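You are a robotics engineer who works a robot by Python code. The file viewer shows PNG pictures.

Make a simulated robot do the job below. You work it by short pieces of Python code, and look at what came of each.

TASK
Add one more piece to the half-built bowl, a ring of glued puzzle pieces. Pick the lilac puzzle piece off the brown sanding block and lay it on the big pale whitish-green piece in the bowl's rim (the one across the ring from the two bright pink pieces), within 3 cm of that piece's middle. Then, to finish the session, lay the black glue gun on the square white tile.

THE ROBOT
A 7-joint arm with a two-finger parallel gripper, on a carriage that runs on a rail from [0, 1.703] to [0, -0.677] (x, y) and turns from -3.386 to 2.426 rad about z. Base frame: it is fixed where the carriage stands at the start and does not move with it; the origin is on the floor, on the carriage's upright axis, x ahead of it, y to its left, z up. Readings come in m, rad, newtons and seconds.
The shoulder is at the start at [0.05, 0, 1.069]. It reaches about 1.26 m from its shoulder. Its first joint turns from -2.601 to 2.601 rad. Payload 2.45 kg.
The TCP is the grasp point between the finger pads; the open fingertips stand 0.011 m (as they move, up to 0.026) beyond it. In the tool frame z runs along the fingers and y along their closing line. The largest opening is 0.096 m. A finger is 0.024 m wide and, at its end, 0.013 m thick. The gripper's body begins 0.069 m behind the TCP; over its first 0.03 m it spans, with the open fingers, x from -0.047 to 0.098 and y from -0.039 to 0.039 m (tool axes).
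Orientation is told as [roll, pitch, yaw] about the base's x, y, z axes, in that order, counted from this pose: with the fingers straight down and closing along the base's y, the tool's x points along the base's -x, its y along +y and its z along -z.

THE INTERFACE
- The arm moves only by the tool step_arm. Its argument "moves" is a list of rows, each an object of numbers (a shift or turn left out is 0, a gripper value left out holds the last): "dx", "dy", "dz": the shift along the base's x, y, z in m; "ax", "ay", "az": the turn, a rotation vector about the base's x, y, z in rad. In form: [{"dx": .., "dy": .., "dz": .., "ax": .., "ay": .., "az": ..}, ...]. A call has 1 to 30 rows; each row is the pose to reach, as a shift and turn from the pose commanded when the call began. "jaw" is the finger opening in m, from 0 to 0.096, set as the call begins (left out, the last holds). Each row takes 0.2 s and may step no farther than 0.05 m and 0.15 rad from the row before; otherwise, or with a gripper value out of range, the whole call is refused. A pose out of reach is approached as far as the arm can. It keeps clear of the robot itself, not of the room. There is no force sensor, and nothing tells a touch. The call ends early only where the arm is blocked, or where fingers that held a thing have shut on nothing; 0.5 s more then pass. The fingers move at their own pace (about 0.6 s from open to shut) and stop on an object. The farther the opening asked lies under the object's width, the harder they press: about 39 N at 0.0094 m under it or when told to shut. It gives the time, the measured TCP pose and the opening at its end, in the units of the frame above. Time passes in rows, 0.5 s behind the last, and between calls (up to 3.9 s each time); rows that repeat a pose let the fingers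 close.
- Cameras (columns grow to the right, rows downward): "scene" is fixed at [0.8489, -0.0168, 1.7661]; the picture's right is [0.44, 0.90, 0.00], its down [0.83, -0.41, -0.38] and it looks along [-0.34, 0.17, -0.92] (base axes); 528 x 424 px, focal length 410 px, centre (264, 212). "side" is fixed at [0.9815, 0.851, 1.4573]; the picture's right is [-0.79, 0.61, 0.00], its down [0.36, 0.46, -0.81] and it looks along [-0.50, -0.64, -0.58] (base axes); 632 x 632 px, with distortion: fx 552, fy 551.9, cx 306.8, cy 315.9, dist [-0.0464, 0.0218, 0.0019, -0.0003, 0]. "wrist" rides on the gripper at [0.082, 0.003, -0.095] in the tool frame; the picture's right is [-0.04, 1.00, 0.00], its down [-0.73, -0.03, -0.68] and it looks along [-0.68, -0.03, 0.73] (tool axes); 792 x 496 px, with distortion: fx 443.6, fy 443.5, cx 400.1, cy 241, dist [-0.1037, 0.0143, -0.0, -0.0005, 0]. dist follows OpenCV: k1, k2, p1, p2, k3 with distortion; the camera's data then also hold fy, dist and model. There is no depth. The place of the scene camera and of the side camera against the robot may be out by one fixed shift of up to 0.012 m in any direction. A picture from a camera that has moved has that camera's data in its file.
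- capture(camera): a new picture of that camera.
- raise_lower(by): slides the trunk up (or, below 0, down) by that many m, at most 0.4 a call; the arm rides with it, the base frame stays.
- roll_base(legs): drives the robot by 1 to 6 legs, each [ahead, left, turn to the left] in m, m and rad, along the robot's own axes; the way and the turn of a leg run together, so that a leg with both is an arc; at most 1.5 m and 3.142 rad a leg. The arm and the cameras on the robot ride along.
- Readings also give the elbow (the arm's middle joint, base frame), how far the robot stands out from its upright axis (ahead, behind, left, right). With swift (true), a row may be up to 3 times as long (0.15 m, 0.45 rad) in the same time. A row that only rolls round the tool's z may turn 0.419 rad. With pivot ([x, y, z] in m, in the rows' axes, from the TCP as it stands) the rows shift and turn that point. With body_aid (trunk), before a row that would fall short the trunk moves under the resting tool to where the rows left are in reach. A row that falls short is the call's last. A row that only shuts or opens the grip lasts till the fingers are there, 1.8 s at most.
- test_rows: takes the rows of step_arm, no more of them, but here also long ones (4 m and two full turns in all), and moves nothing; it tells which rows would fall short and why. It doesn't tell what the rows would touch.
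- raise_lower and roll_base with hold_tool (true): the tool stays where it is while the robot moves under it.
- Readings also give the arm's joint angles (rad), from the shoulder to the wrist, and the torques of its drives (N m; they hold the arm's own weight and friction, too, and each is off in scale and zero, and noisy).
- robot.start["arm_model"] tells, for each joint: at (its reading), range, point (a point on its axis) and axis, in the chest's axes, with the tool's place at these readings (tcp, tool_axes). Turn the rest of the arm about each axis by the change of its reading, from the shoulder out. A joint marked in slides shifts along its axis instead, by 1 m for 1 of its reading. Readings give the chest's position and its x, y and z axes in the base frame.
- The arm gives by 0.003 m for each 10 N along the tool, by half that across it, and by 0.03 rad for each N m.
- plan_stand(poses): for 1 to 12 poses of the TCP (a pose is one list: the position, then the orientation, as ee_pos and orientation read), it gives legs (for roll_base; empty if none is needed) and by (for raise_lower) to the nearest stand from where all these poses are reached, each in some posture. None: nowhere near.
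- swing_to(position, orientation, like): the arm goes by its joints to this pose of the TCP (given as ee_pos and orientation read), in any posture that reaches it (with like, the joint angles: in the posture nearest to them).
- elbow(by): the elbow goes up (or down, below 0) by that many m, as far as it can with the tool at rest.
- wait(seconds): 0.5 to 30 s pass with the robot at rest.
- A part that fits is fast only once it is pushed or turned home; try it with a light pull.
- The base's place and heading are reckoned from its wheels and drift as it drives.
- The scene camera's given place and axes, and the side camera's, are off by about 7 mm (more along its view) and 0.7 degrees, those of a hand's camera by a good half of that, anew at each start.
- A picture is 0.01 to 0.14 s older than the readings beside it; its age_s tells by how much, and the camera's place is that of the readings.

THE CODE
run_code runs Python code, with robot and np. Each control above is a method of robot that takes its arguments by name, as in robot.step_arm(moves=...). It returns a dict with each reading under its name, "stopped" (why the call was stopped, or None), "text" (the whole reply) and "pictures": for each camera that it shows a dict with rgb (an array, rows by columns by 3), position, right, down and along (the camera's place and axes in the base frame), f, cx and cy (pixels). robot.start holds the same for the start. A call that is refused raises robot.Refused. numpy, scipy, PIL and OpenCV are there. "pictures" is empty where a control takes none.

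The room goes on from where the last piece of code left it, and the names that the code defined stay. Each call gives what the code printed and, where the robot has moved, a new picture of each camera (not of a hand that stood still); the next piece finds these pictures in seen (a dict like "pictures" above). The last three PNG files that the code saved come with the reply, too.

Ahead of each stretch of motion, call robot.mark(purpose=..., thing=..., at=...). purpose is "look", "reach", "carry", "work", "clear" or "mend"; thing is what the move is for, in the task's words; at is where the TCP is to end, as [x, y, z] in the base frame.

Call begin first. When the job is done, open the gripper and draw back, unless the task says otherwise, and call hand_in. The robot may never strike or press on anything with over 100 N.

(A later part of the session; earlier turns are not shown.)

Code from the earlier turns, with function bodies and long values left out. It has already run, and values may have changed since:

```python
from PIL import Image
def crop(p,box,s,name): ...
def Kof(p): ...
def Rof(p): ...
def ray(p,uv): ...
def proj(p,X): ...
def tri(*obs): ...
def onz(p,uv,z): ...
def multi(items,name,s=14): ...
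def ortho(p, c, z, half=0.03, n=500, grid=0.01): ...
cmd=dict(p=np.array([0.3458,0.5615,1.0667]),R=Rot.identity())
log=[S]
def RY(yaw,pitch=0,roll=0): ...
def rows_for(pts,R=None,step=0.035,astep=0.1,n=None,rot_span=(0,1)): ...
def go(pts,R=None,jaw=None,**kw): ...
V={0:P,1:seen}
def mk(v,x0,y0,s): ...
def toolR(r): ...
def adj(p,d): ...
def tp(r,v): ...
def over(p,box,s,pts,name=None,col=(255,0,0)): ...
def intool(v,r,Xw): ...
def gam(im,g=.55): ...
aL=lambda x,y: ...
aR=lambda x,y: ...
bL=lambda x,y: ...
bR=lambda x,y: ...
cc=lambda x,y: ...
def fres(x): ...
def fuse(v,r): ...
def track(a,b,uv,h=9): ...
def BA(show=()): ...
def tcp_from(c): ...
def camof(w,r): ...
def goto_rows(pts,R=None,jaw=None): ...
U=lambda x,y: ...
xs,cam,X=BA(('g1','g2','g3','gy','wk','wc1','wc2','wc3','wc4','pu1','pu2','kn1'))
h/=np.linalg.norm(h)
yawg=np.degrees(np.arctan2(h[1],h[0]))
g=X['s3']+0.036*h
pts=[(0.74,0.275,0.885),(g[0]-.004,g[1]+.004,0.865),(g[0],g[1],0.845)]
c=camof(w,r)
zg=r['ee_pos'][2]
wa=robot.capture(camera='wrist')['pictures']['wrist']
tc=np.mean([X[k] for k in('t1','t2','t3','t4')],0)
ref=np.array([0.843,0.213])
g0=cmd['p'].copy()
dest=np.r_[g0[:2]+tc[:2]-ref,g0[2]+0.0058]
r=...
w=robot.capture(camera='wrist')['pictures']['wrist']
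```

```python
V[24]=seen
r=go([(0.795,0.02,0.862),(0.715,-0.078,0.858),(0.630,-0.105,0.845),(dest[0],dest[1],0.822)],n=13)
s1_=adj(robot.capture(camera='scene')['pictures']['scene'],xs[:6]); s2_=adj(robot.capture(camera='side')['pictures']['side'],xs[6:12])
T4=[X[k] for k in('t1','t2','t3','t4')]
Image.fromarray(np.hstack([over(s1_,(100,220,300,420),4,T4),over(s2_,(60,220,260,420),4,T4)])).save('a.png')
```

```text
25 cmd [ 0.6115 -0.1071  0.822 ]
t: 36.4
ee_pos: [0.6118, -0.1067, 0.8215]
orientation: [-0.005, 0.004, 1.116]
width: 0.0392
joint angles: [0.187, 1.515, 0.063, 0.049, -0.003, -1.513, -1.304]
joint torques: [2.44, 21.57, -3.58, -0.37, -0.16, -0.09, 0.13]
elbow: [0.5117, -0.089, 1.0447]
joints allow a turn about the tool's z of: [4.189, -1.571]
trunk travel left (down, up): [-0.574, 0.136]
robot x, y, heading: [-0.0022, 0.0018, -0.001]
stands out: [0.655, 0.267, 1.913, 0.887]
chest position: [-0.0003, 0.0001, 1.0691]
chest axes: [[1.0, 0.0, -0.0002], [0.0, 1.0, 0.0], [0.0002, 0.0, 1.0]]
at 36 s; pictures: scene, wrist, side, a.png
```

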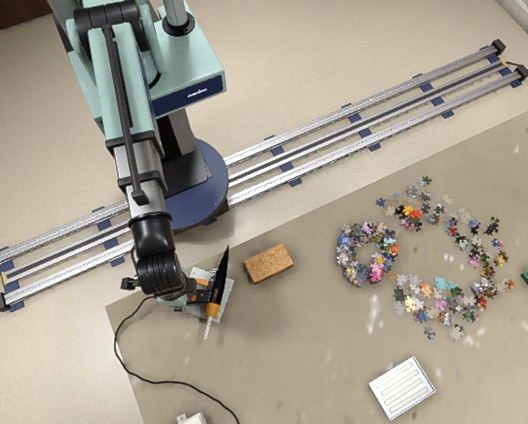

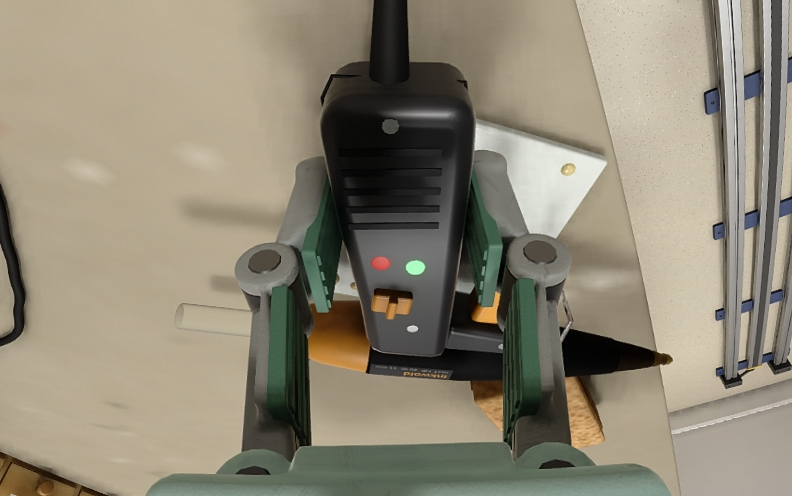

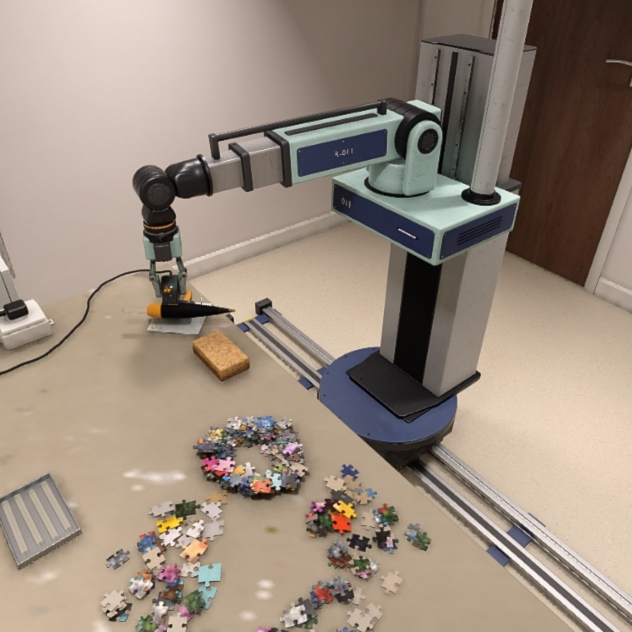

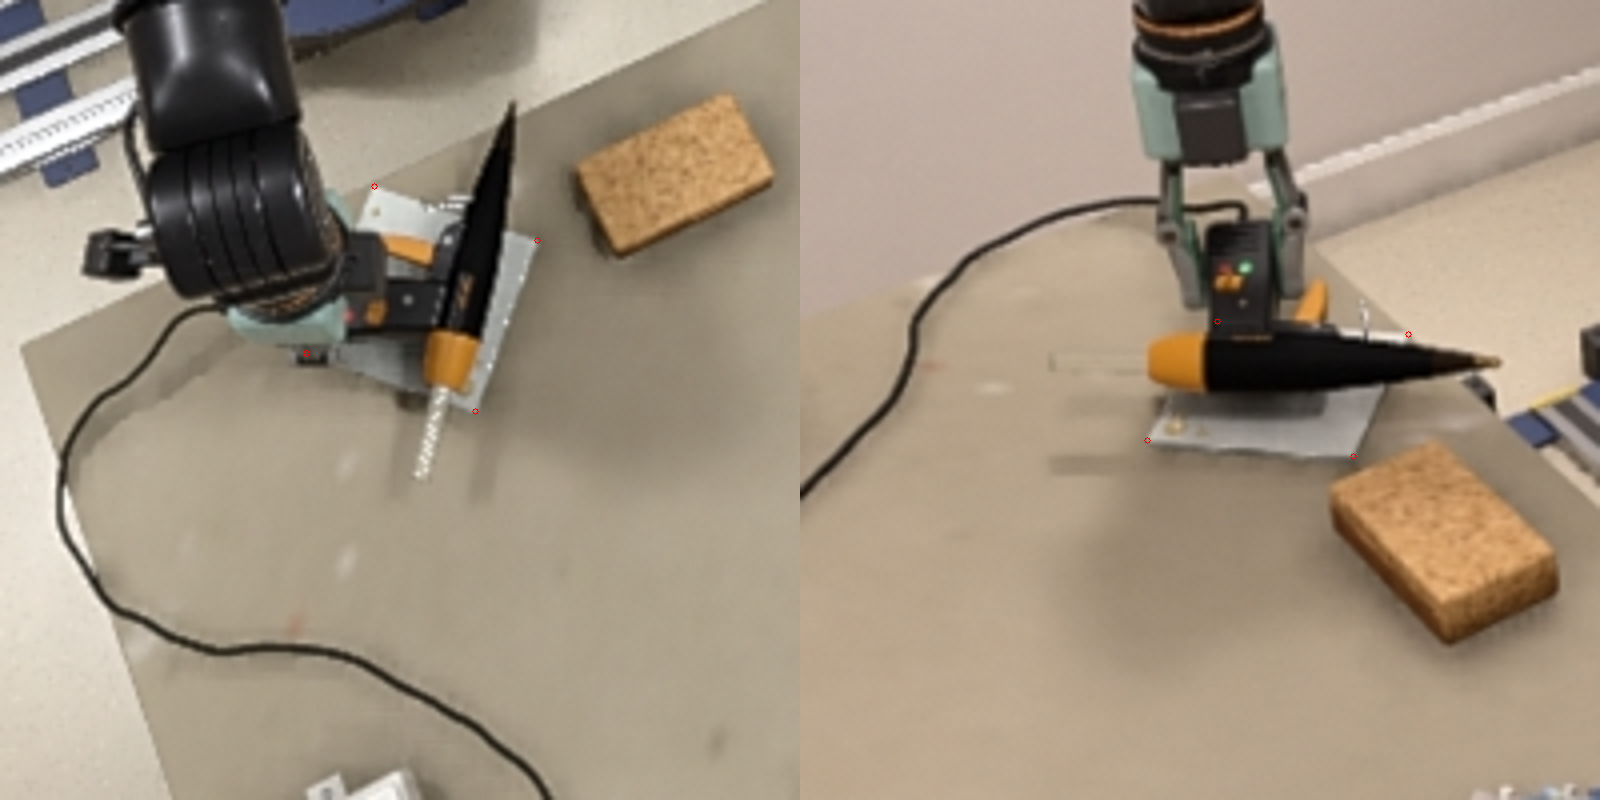

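```python
V[25]=seen
r=goto_rows([(dest[0],dest[1],z) for z in(0.813,0.805,0.8005,0.7982)])
w=robot.capture(camera='wrist')['pictures']['wrist']
for u in((390.,125.),(415.,267.),(412.,329.),(425.,375.)): print(u,track(V[23]['wrist'],V[25]['wrist'],u),track(V[23]['wrist'],w,u))
```

```text
26 cmd [ 0.6115 -0.1071  0.7982] None 37.5 [0.6103, -0.1069, 0.8003] [-0.007, 0.003, 1.117] 0.0392 [1.7, 16.18, -3.96, -0.4, -0.23, -0.07, 0.2]
(390.0, 125.0) ((390.125, 125.625), 0.8449152708053589) ((390.125, 125.875), 0.8292208313941956)
(415.0, 267.0) ((415.0, 266.875), 0.9941458106040955) ((415.0, 266.875), 0.9947600960731506)
(412.0, 329.0) ((412.0, 328.5), 0.9883725643157959) ((412.0, 328.375), 0.9884856939315796)
(425.0, 375.0) ((425.0, 374.0), 0.986140787601471) ((425.0, 373.875), 0.9770938158035278)
at 38 s; pictures: scene, wrist, side
```

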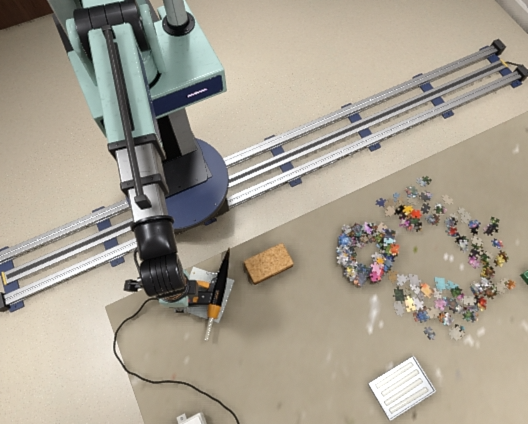

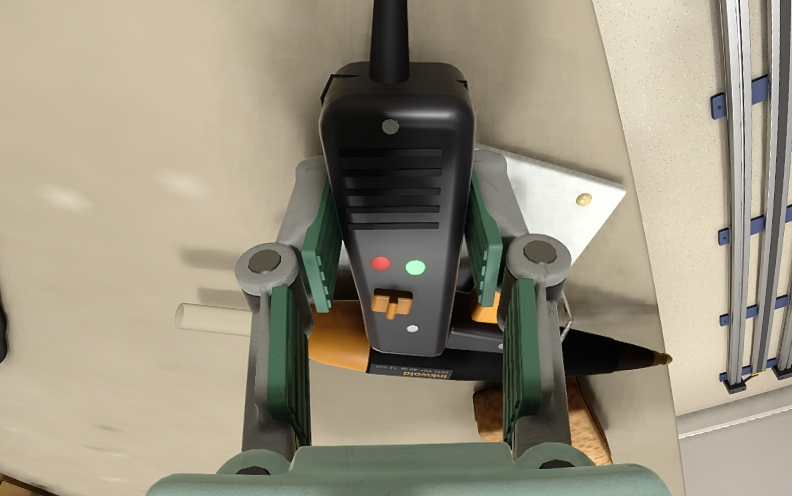

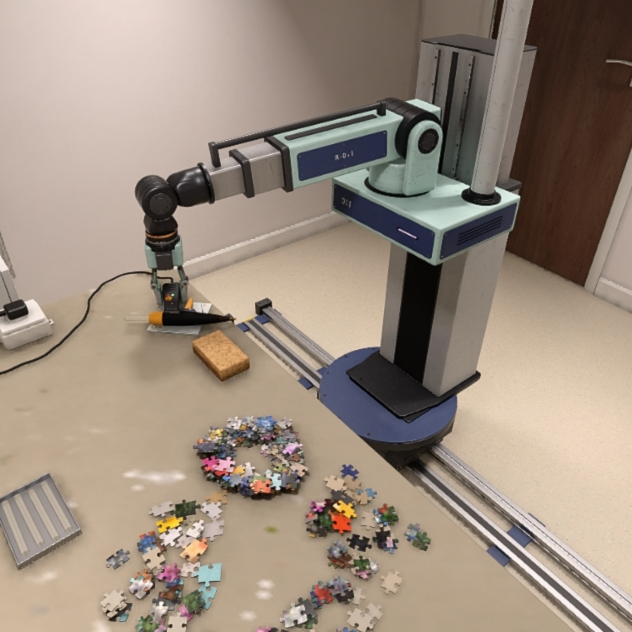

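```python
V[26]=seen
robot.mark(purpose='clear',thing='black glue gun',at=[0.555,-0.115,0.95])
r=goto_rows([(dest[0],dest[1],z) for z in(0.8,0.8005,0.806,0.826,0.856)],jaw=0.05)
wa=robot.capture(camera='wrist')['pictures']['wrist']; ca=camof(wa,r)
Image.fromarray(wa['rgb']).save('c.png')
if r['stopped'] is None: r=go([(0.595,-0.11,0.905),(0.555,-0.115,0.95)],jaw=0.096,n=4)
s1_=adj(robot.capture(camera='scene')['pictures']['scene'],xs[:6]); s2_=adj(robot.capture(camera='side')['pictures']['side'],xs[6:12])
Image.fromarray(np.hstack([over(s1_,(100,220,300,420),4,T4),over(s2_,(60,220,260,420),4,T4)])).save('a.png')
Image.fromarray(np.hstack([ortho(c,(.70,.355),.777,.09,560,.02) for c in(cam['sd'],s2_,s1_)])).save('b.png')
```

```text
27 cmd [ 0.6115 -0.1071  0.856 ] None 39.1 [0.612, -0.1067, 0.8559] [0.0, 0.002, 1.118] 0.0504 [1.86, 20.27, -0.84, 1.62, -0.24, -0.21, 0.15]
28 cmd [ 0.555 -0.115  0.95 ]
t: 40.5
ee_pos: [0.5545, -0.116, 0.9481]
orientation: [-0.002, 0.002, 1.118]
width: 0.0959
joint angles: [0.223, 1.756, 0.038, 0.028, -0.003, -1.754, -1.342]
joint torques: [1.84, 18.22, 6.45, 6.71, -0.32, -0.18, 0.07]
elbow: [0.4557, -0.0912, 1.1488]
joints allow a turn about the tool's z of: [4.363, -1.571]
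trunk travel left (down, up): [-0.574, 0.136]
robot x, y, heading: [-0.0022, 0.0018, -0.001]
stands out: [0.619, 0.267, 1.913, 0.887]
chest position: [-0.0003, 0.0001, 1.0691]
chest axes: [[1.0, 0.0, -0.0001], [0.0, 1.0, 0.0], [0.0001, 0.0, 1.0]]
at 40 s; pictures: scene, wrist, side, c.png, a.png, b.png
```

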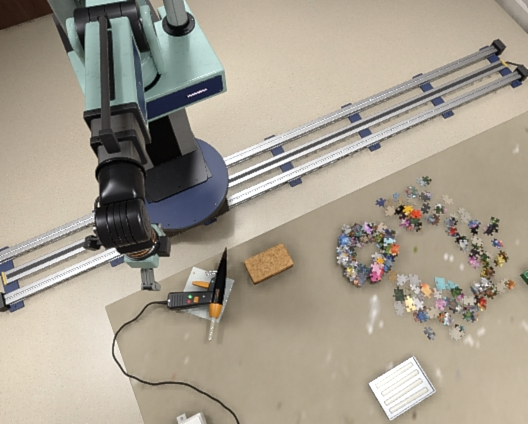

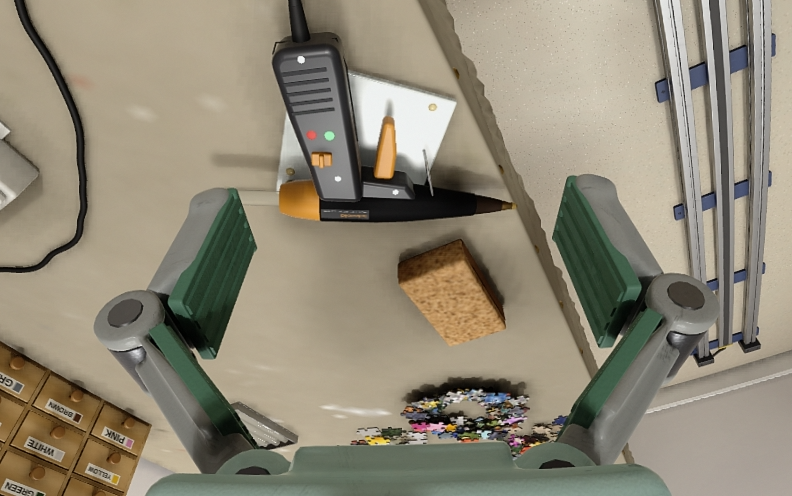

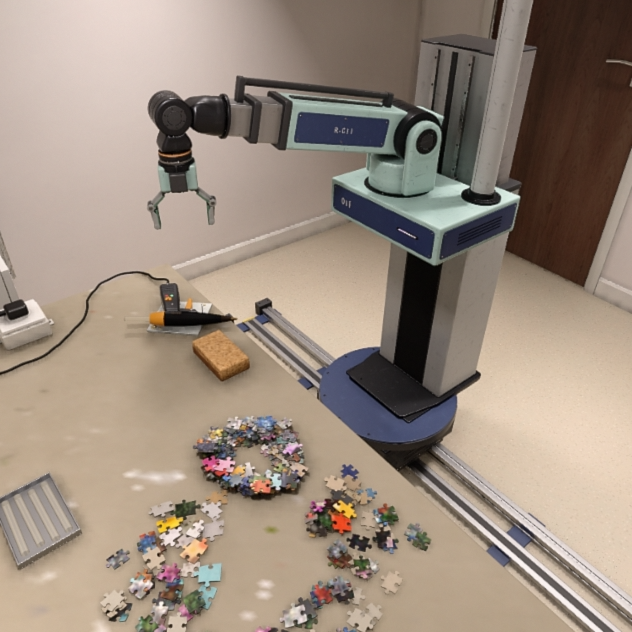

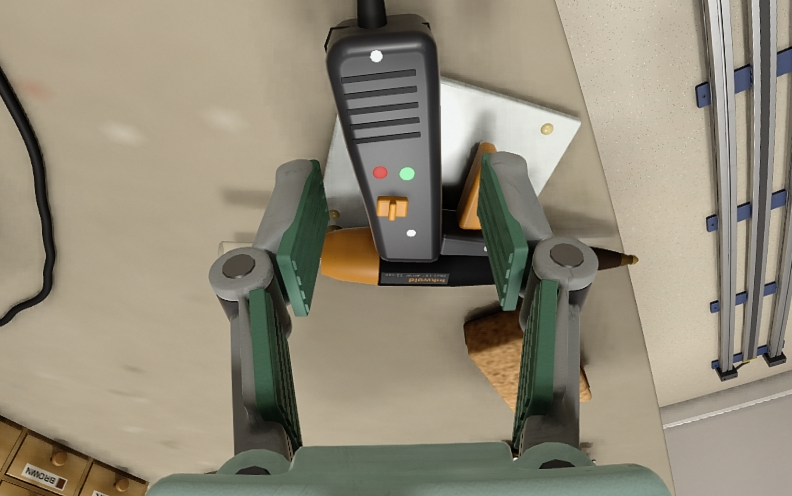

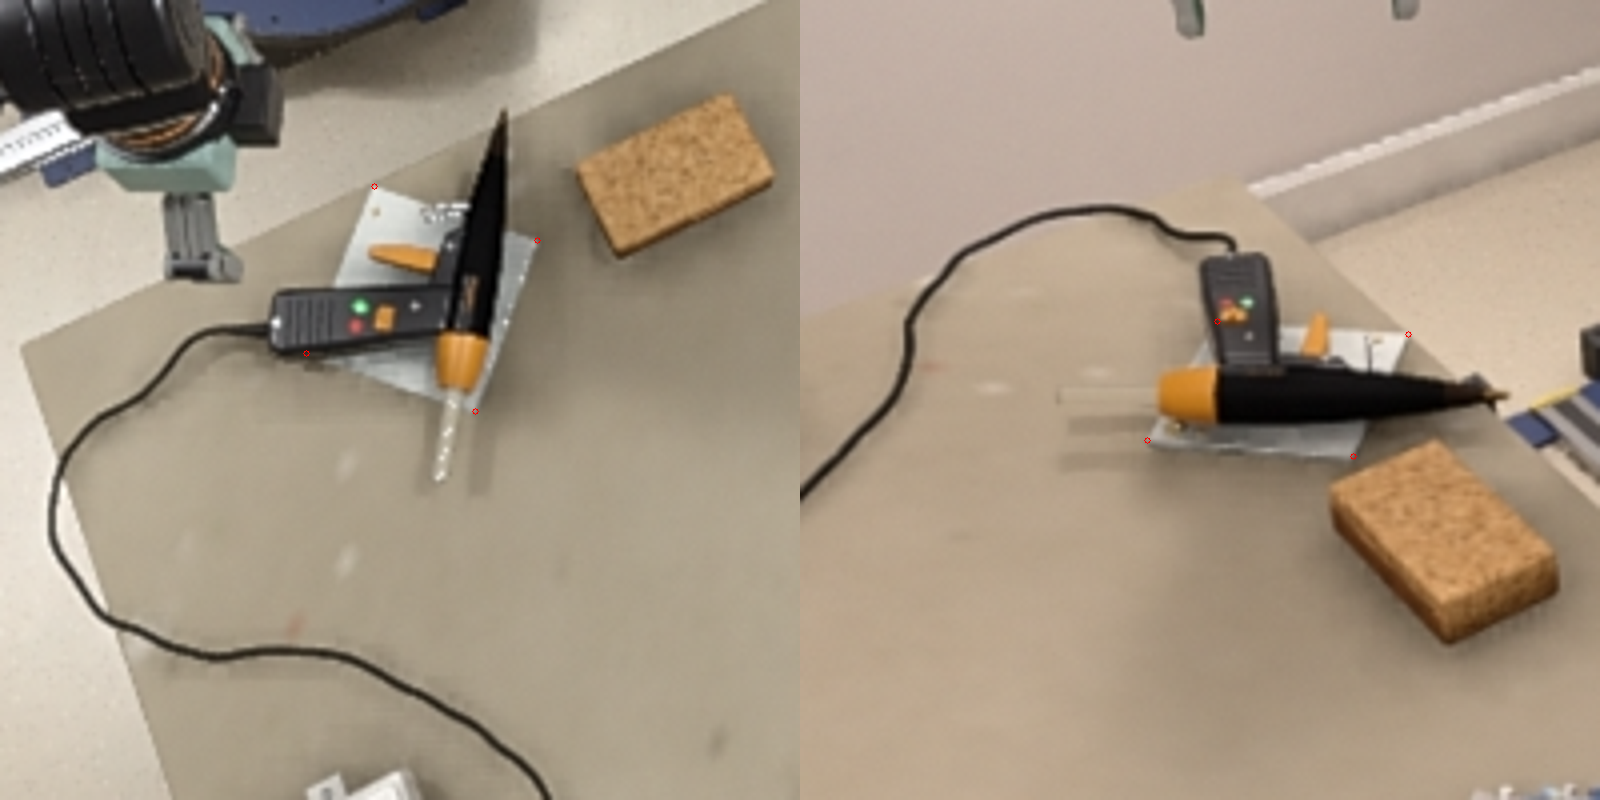

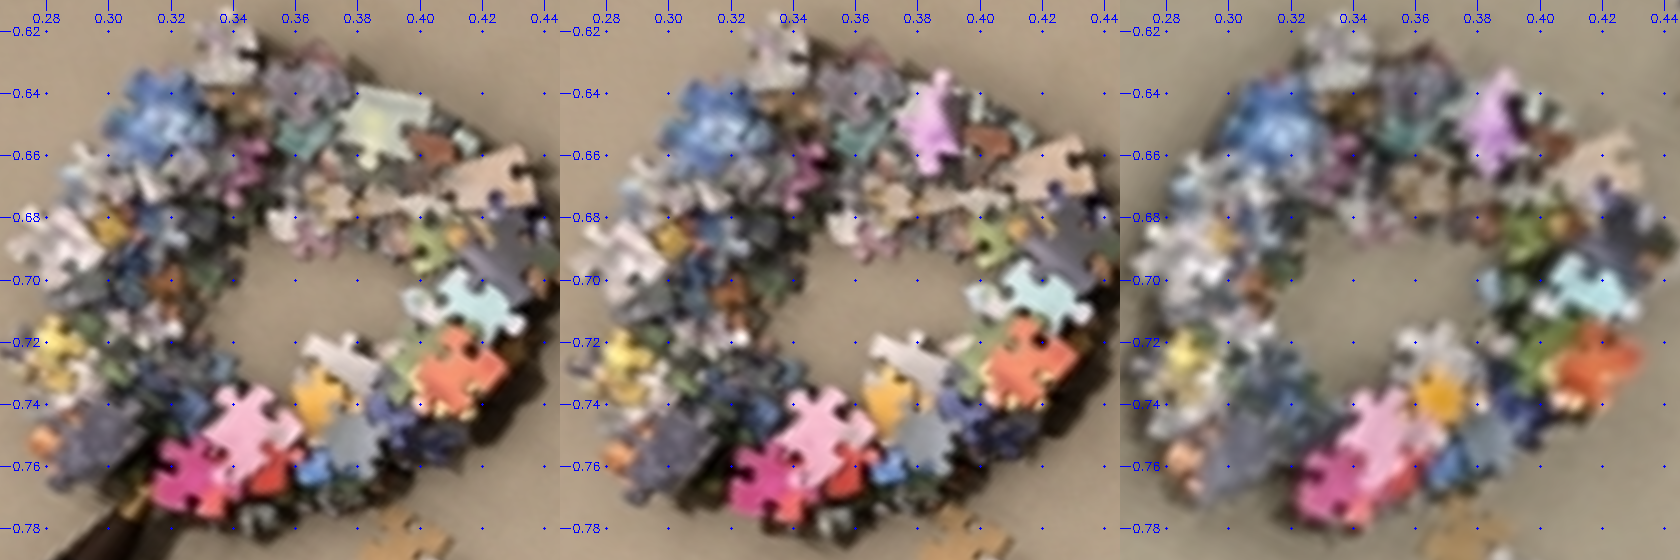

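```python
V[28]=seen; cb=camof(seen['wrist'],log[-1])
def pose(c,a,b):
    p,q=onz(c,a,.798),onz(c,b,.798); return p,q,round(np.degrees(np.arctan2(*(q-p)[1::-1])),1)
print(pose(ca,(376,56),(411,233)));print(pose(cb,(301,59.5),(337.5,178.5)))
r=robot.wait(seconds=4)
w=robot.capture(camera='wrist')['pictures']['wrist']
for u in((301.,59.5),(337.5,178.5),(508.,205.),(432.,107.),(300.,200.)): print(u,track(V[28]['wrist'],w,u))
```

```text
(array([ 0.6042, -0.1378,  0.798 ]), array([ 0.6309, -0.0602,  0.798 ]), np.float64(71.0))
(array([ 0.6052, -0.1389,  0.798 ]), array([ 0.6317, -0.0619,  0.798 ]), np.float64(71.0))
(301.0, 59.5) ((300.75, 59.5), 0.9926583170890808)
(337.5, 178.5) ((336.875, 178.625), 0.9952505826950073)
(508.0, 205.0) ((507.625, 205.0), 0.9966831803321838)
(432.0, 107.0) ((431.5, 107.0), 0.9638394713401794)
(300.0, 200.0) ((299.875, 200.0), 0.9990228414535522)
at 44 s; pictures: scene, wrist, side
```

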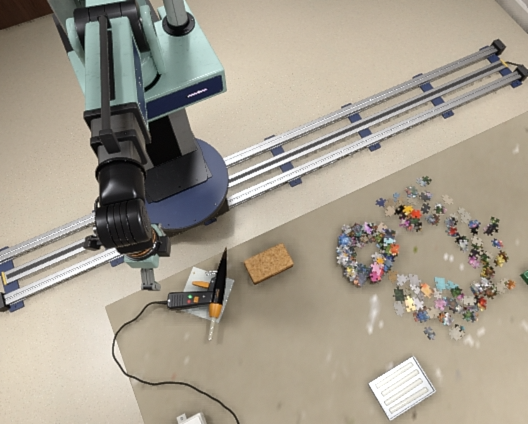

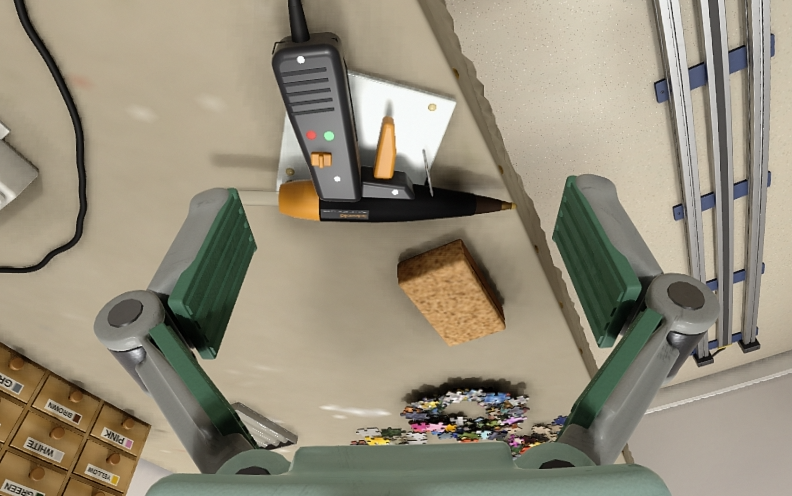

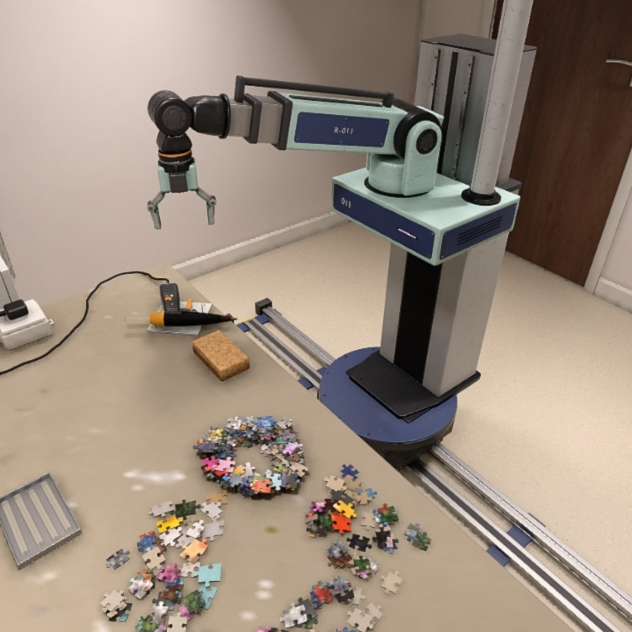

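Request:
hand_in()

```text
Handed in.
```

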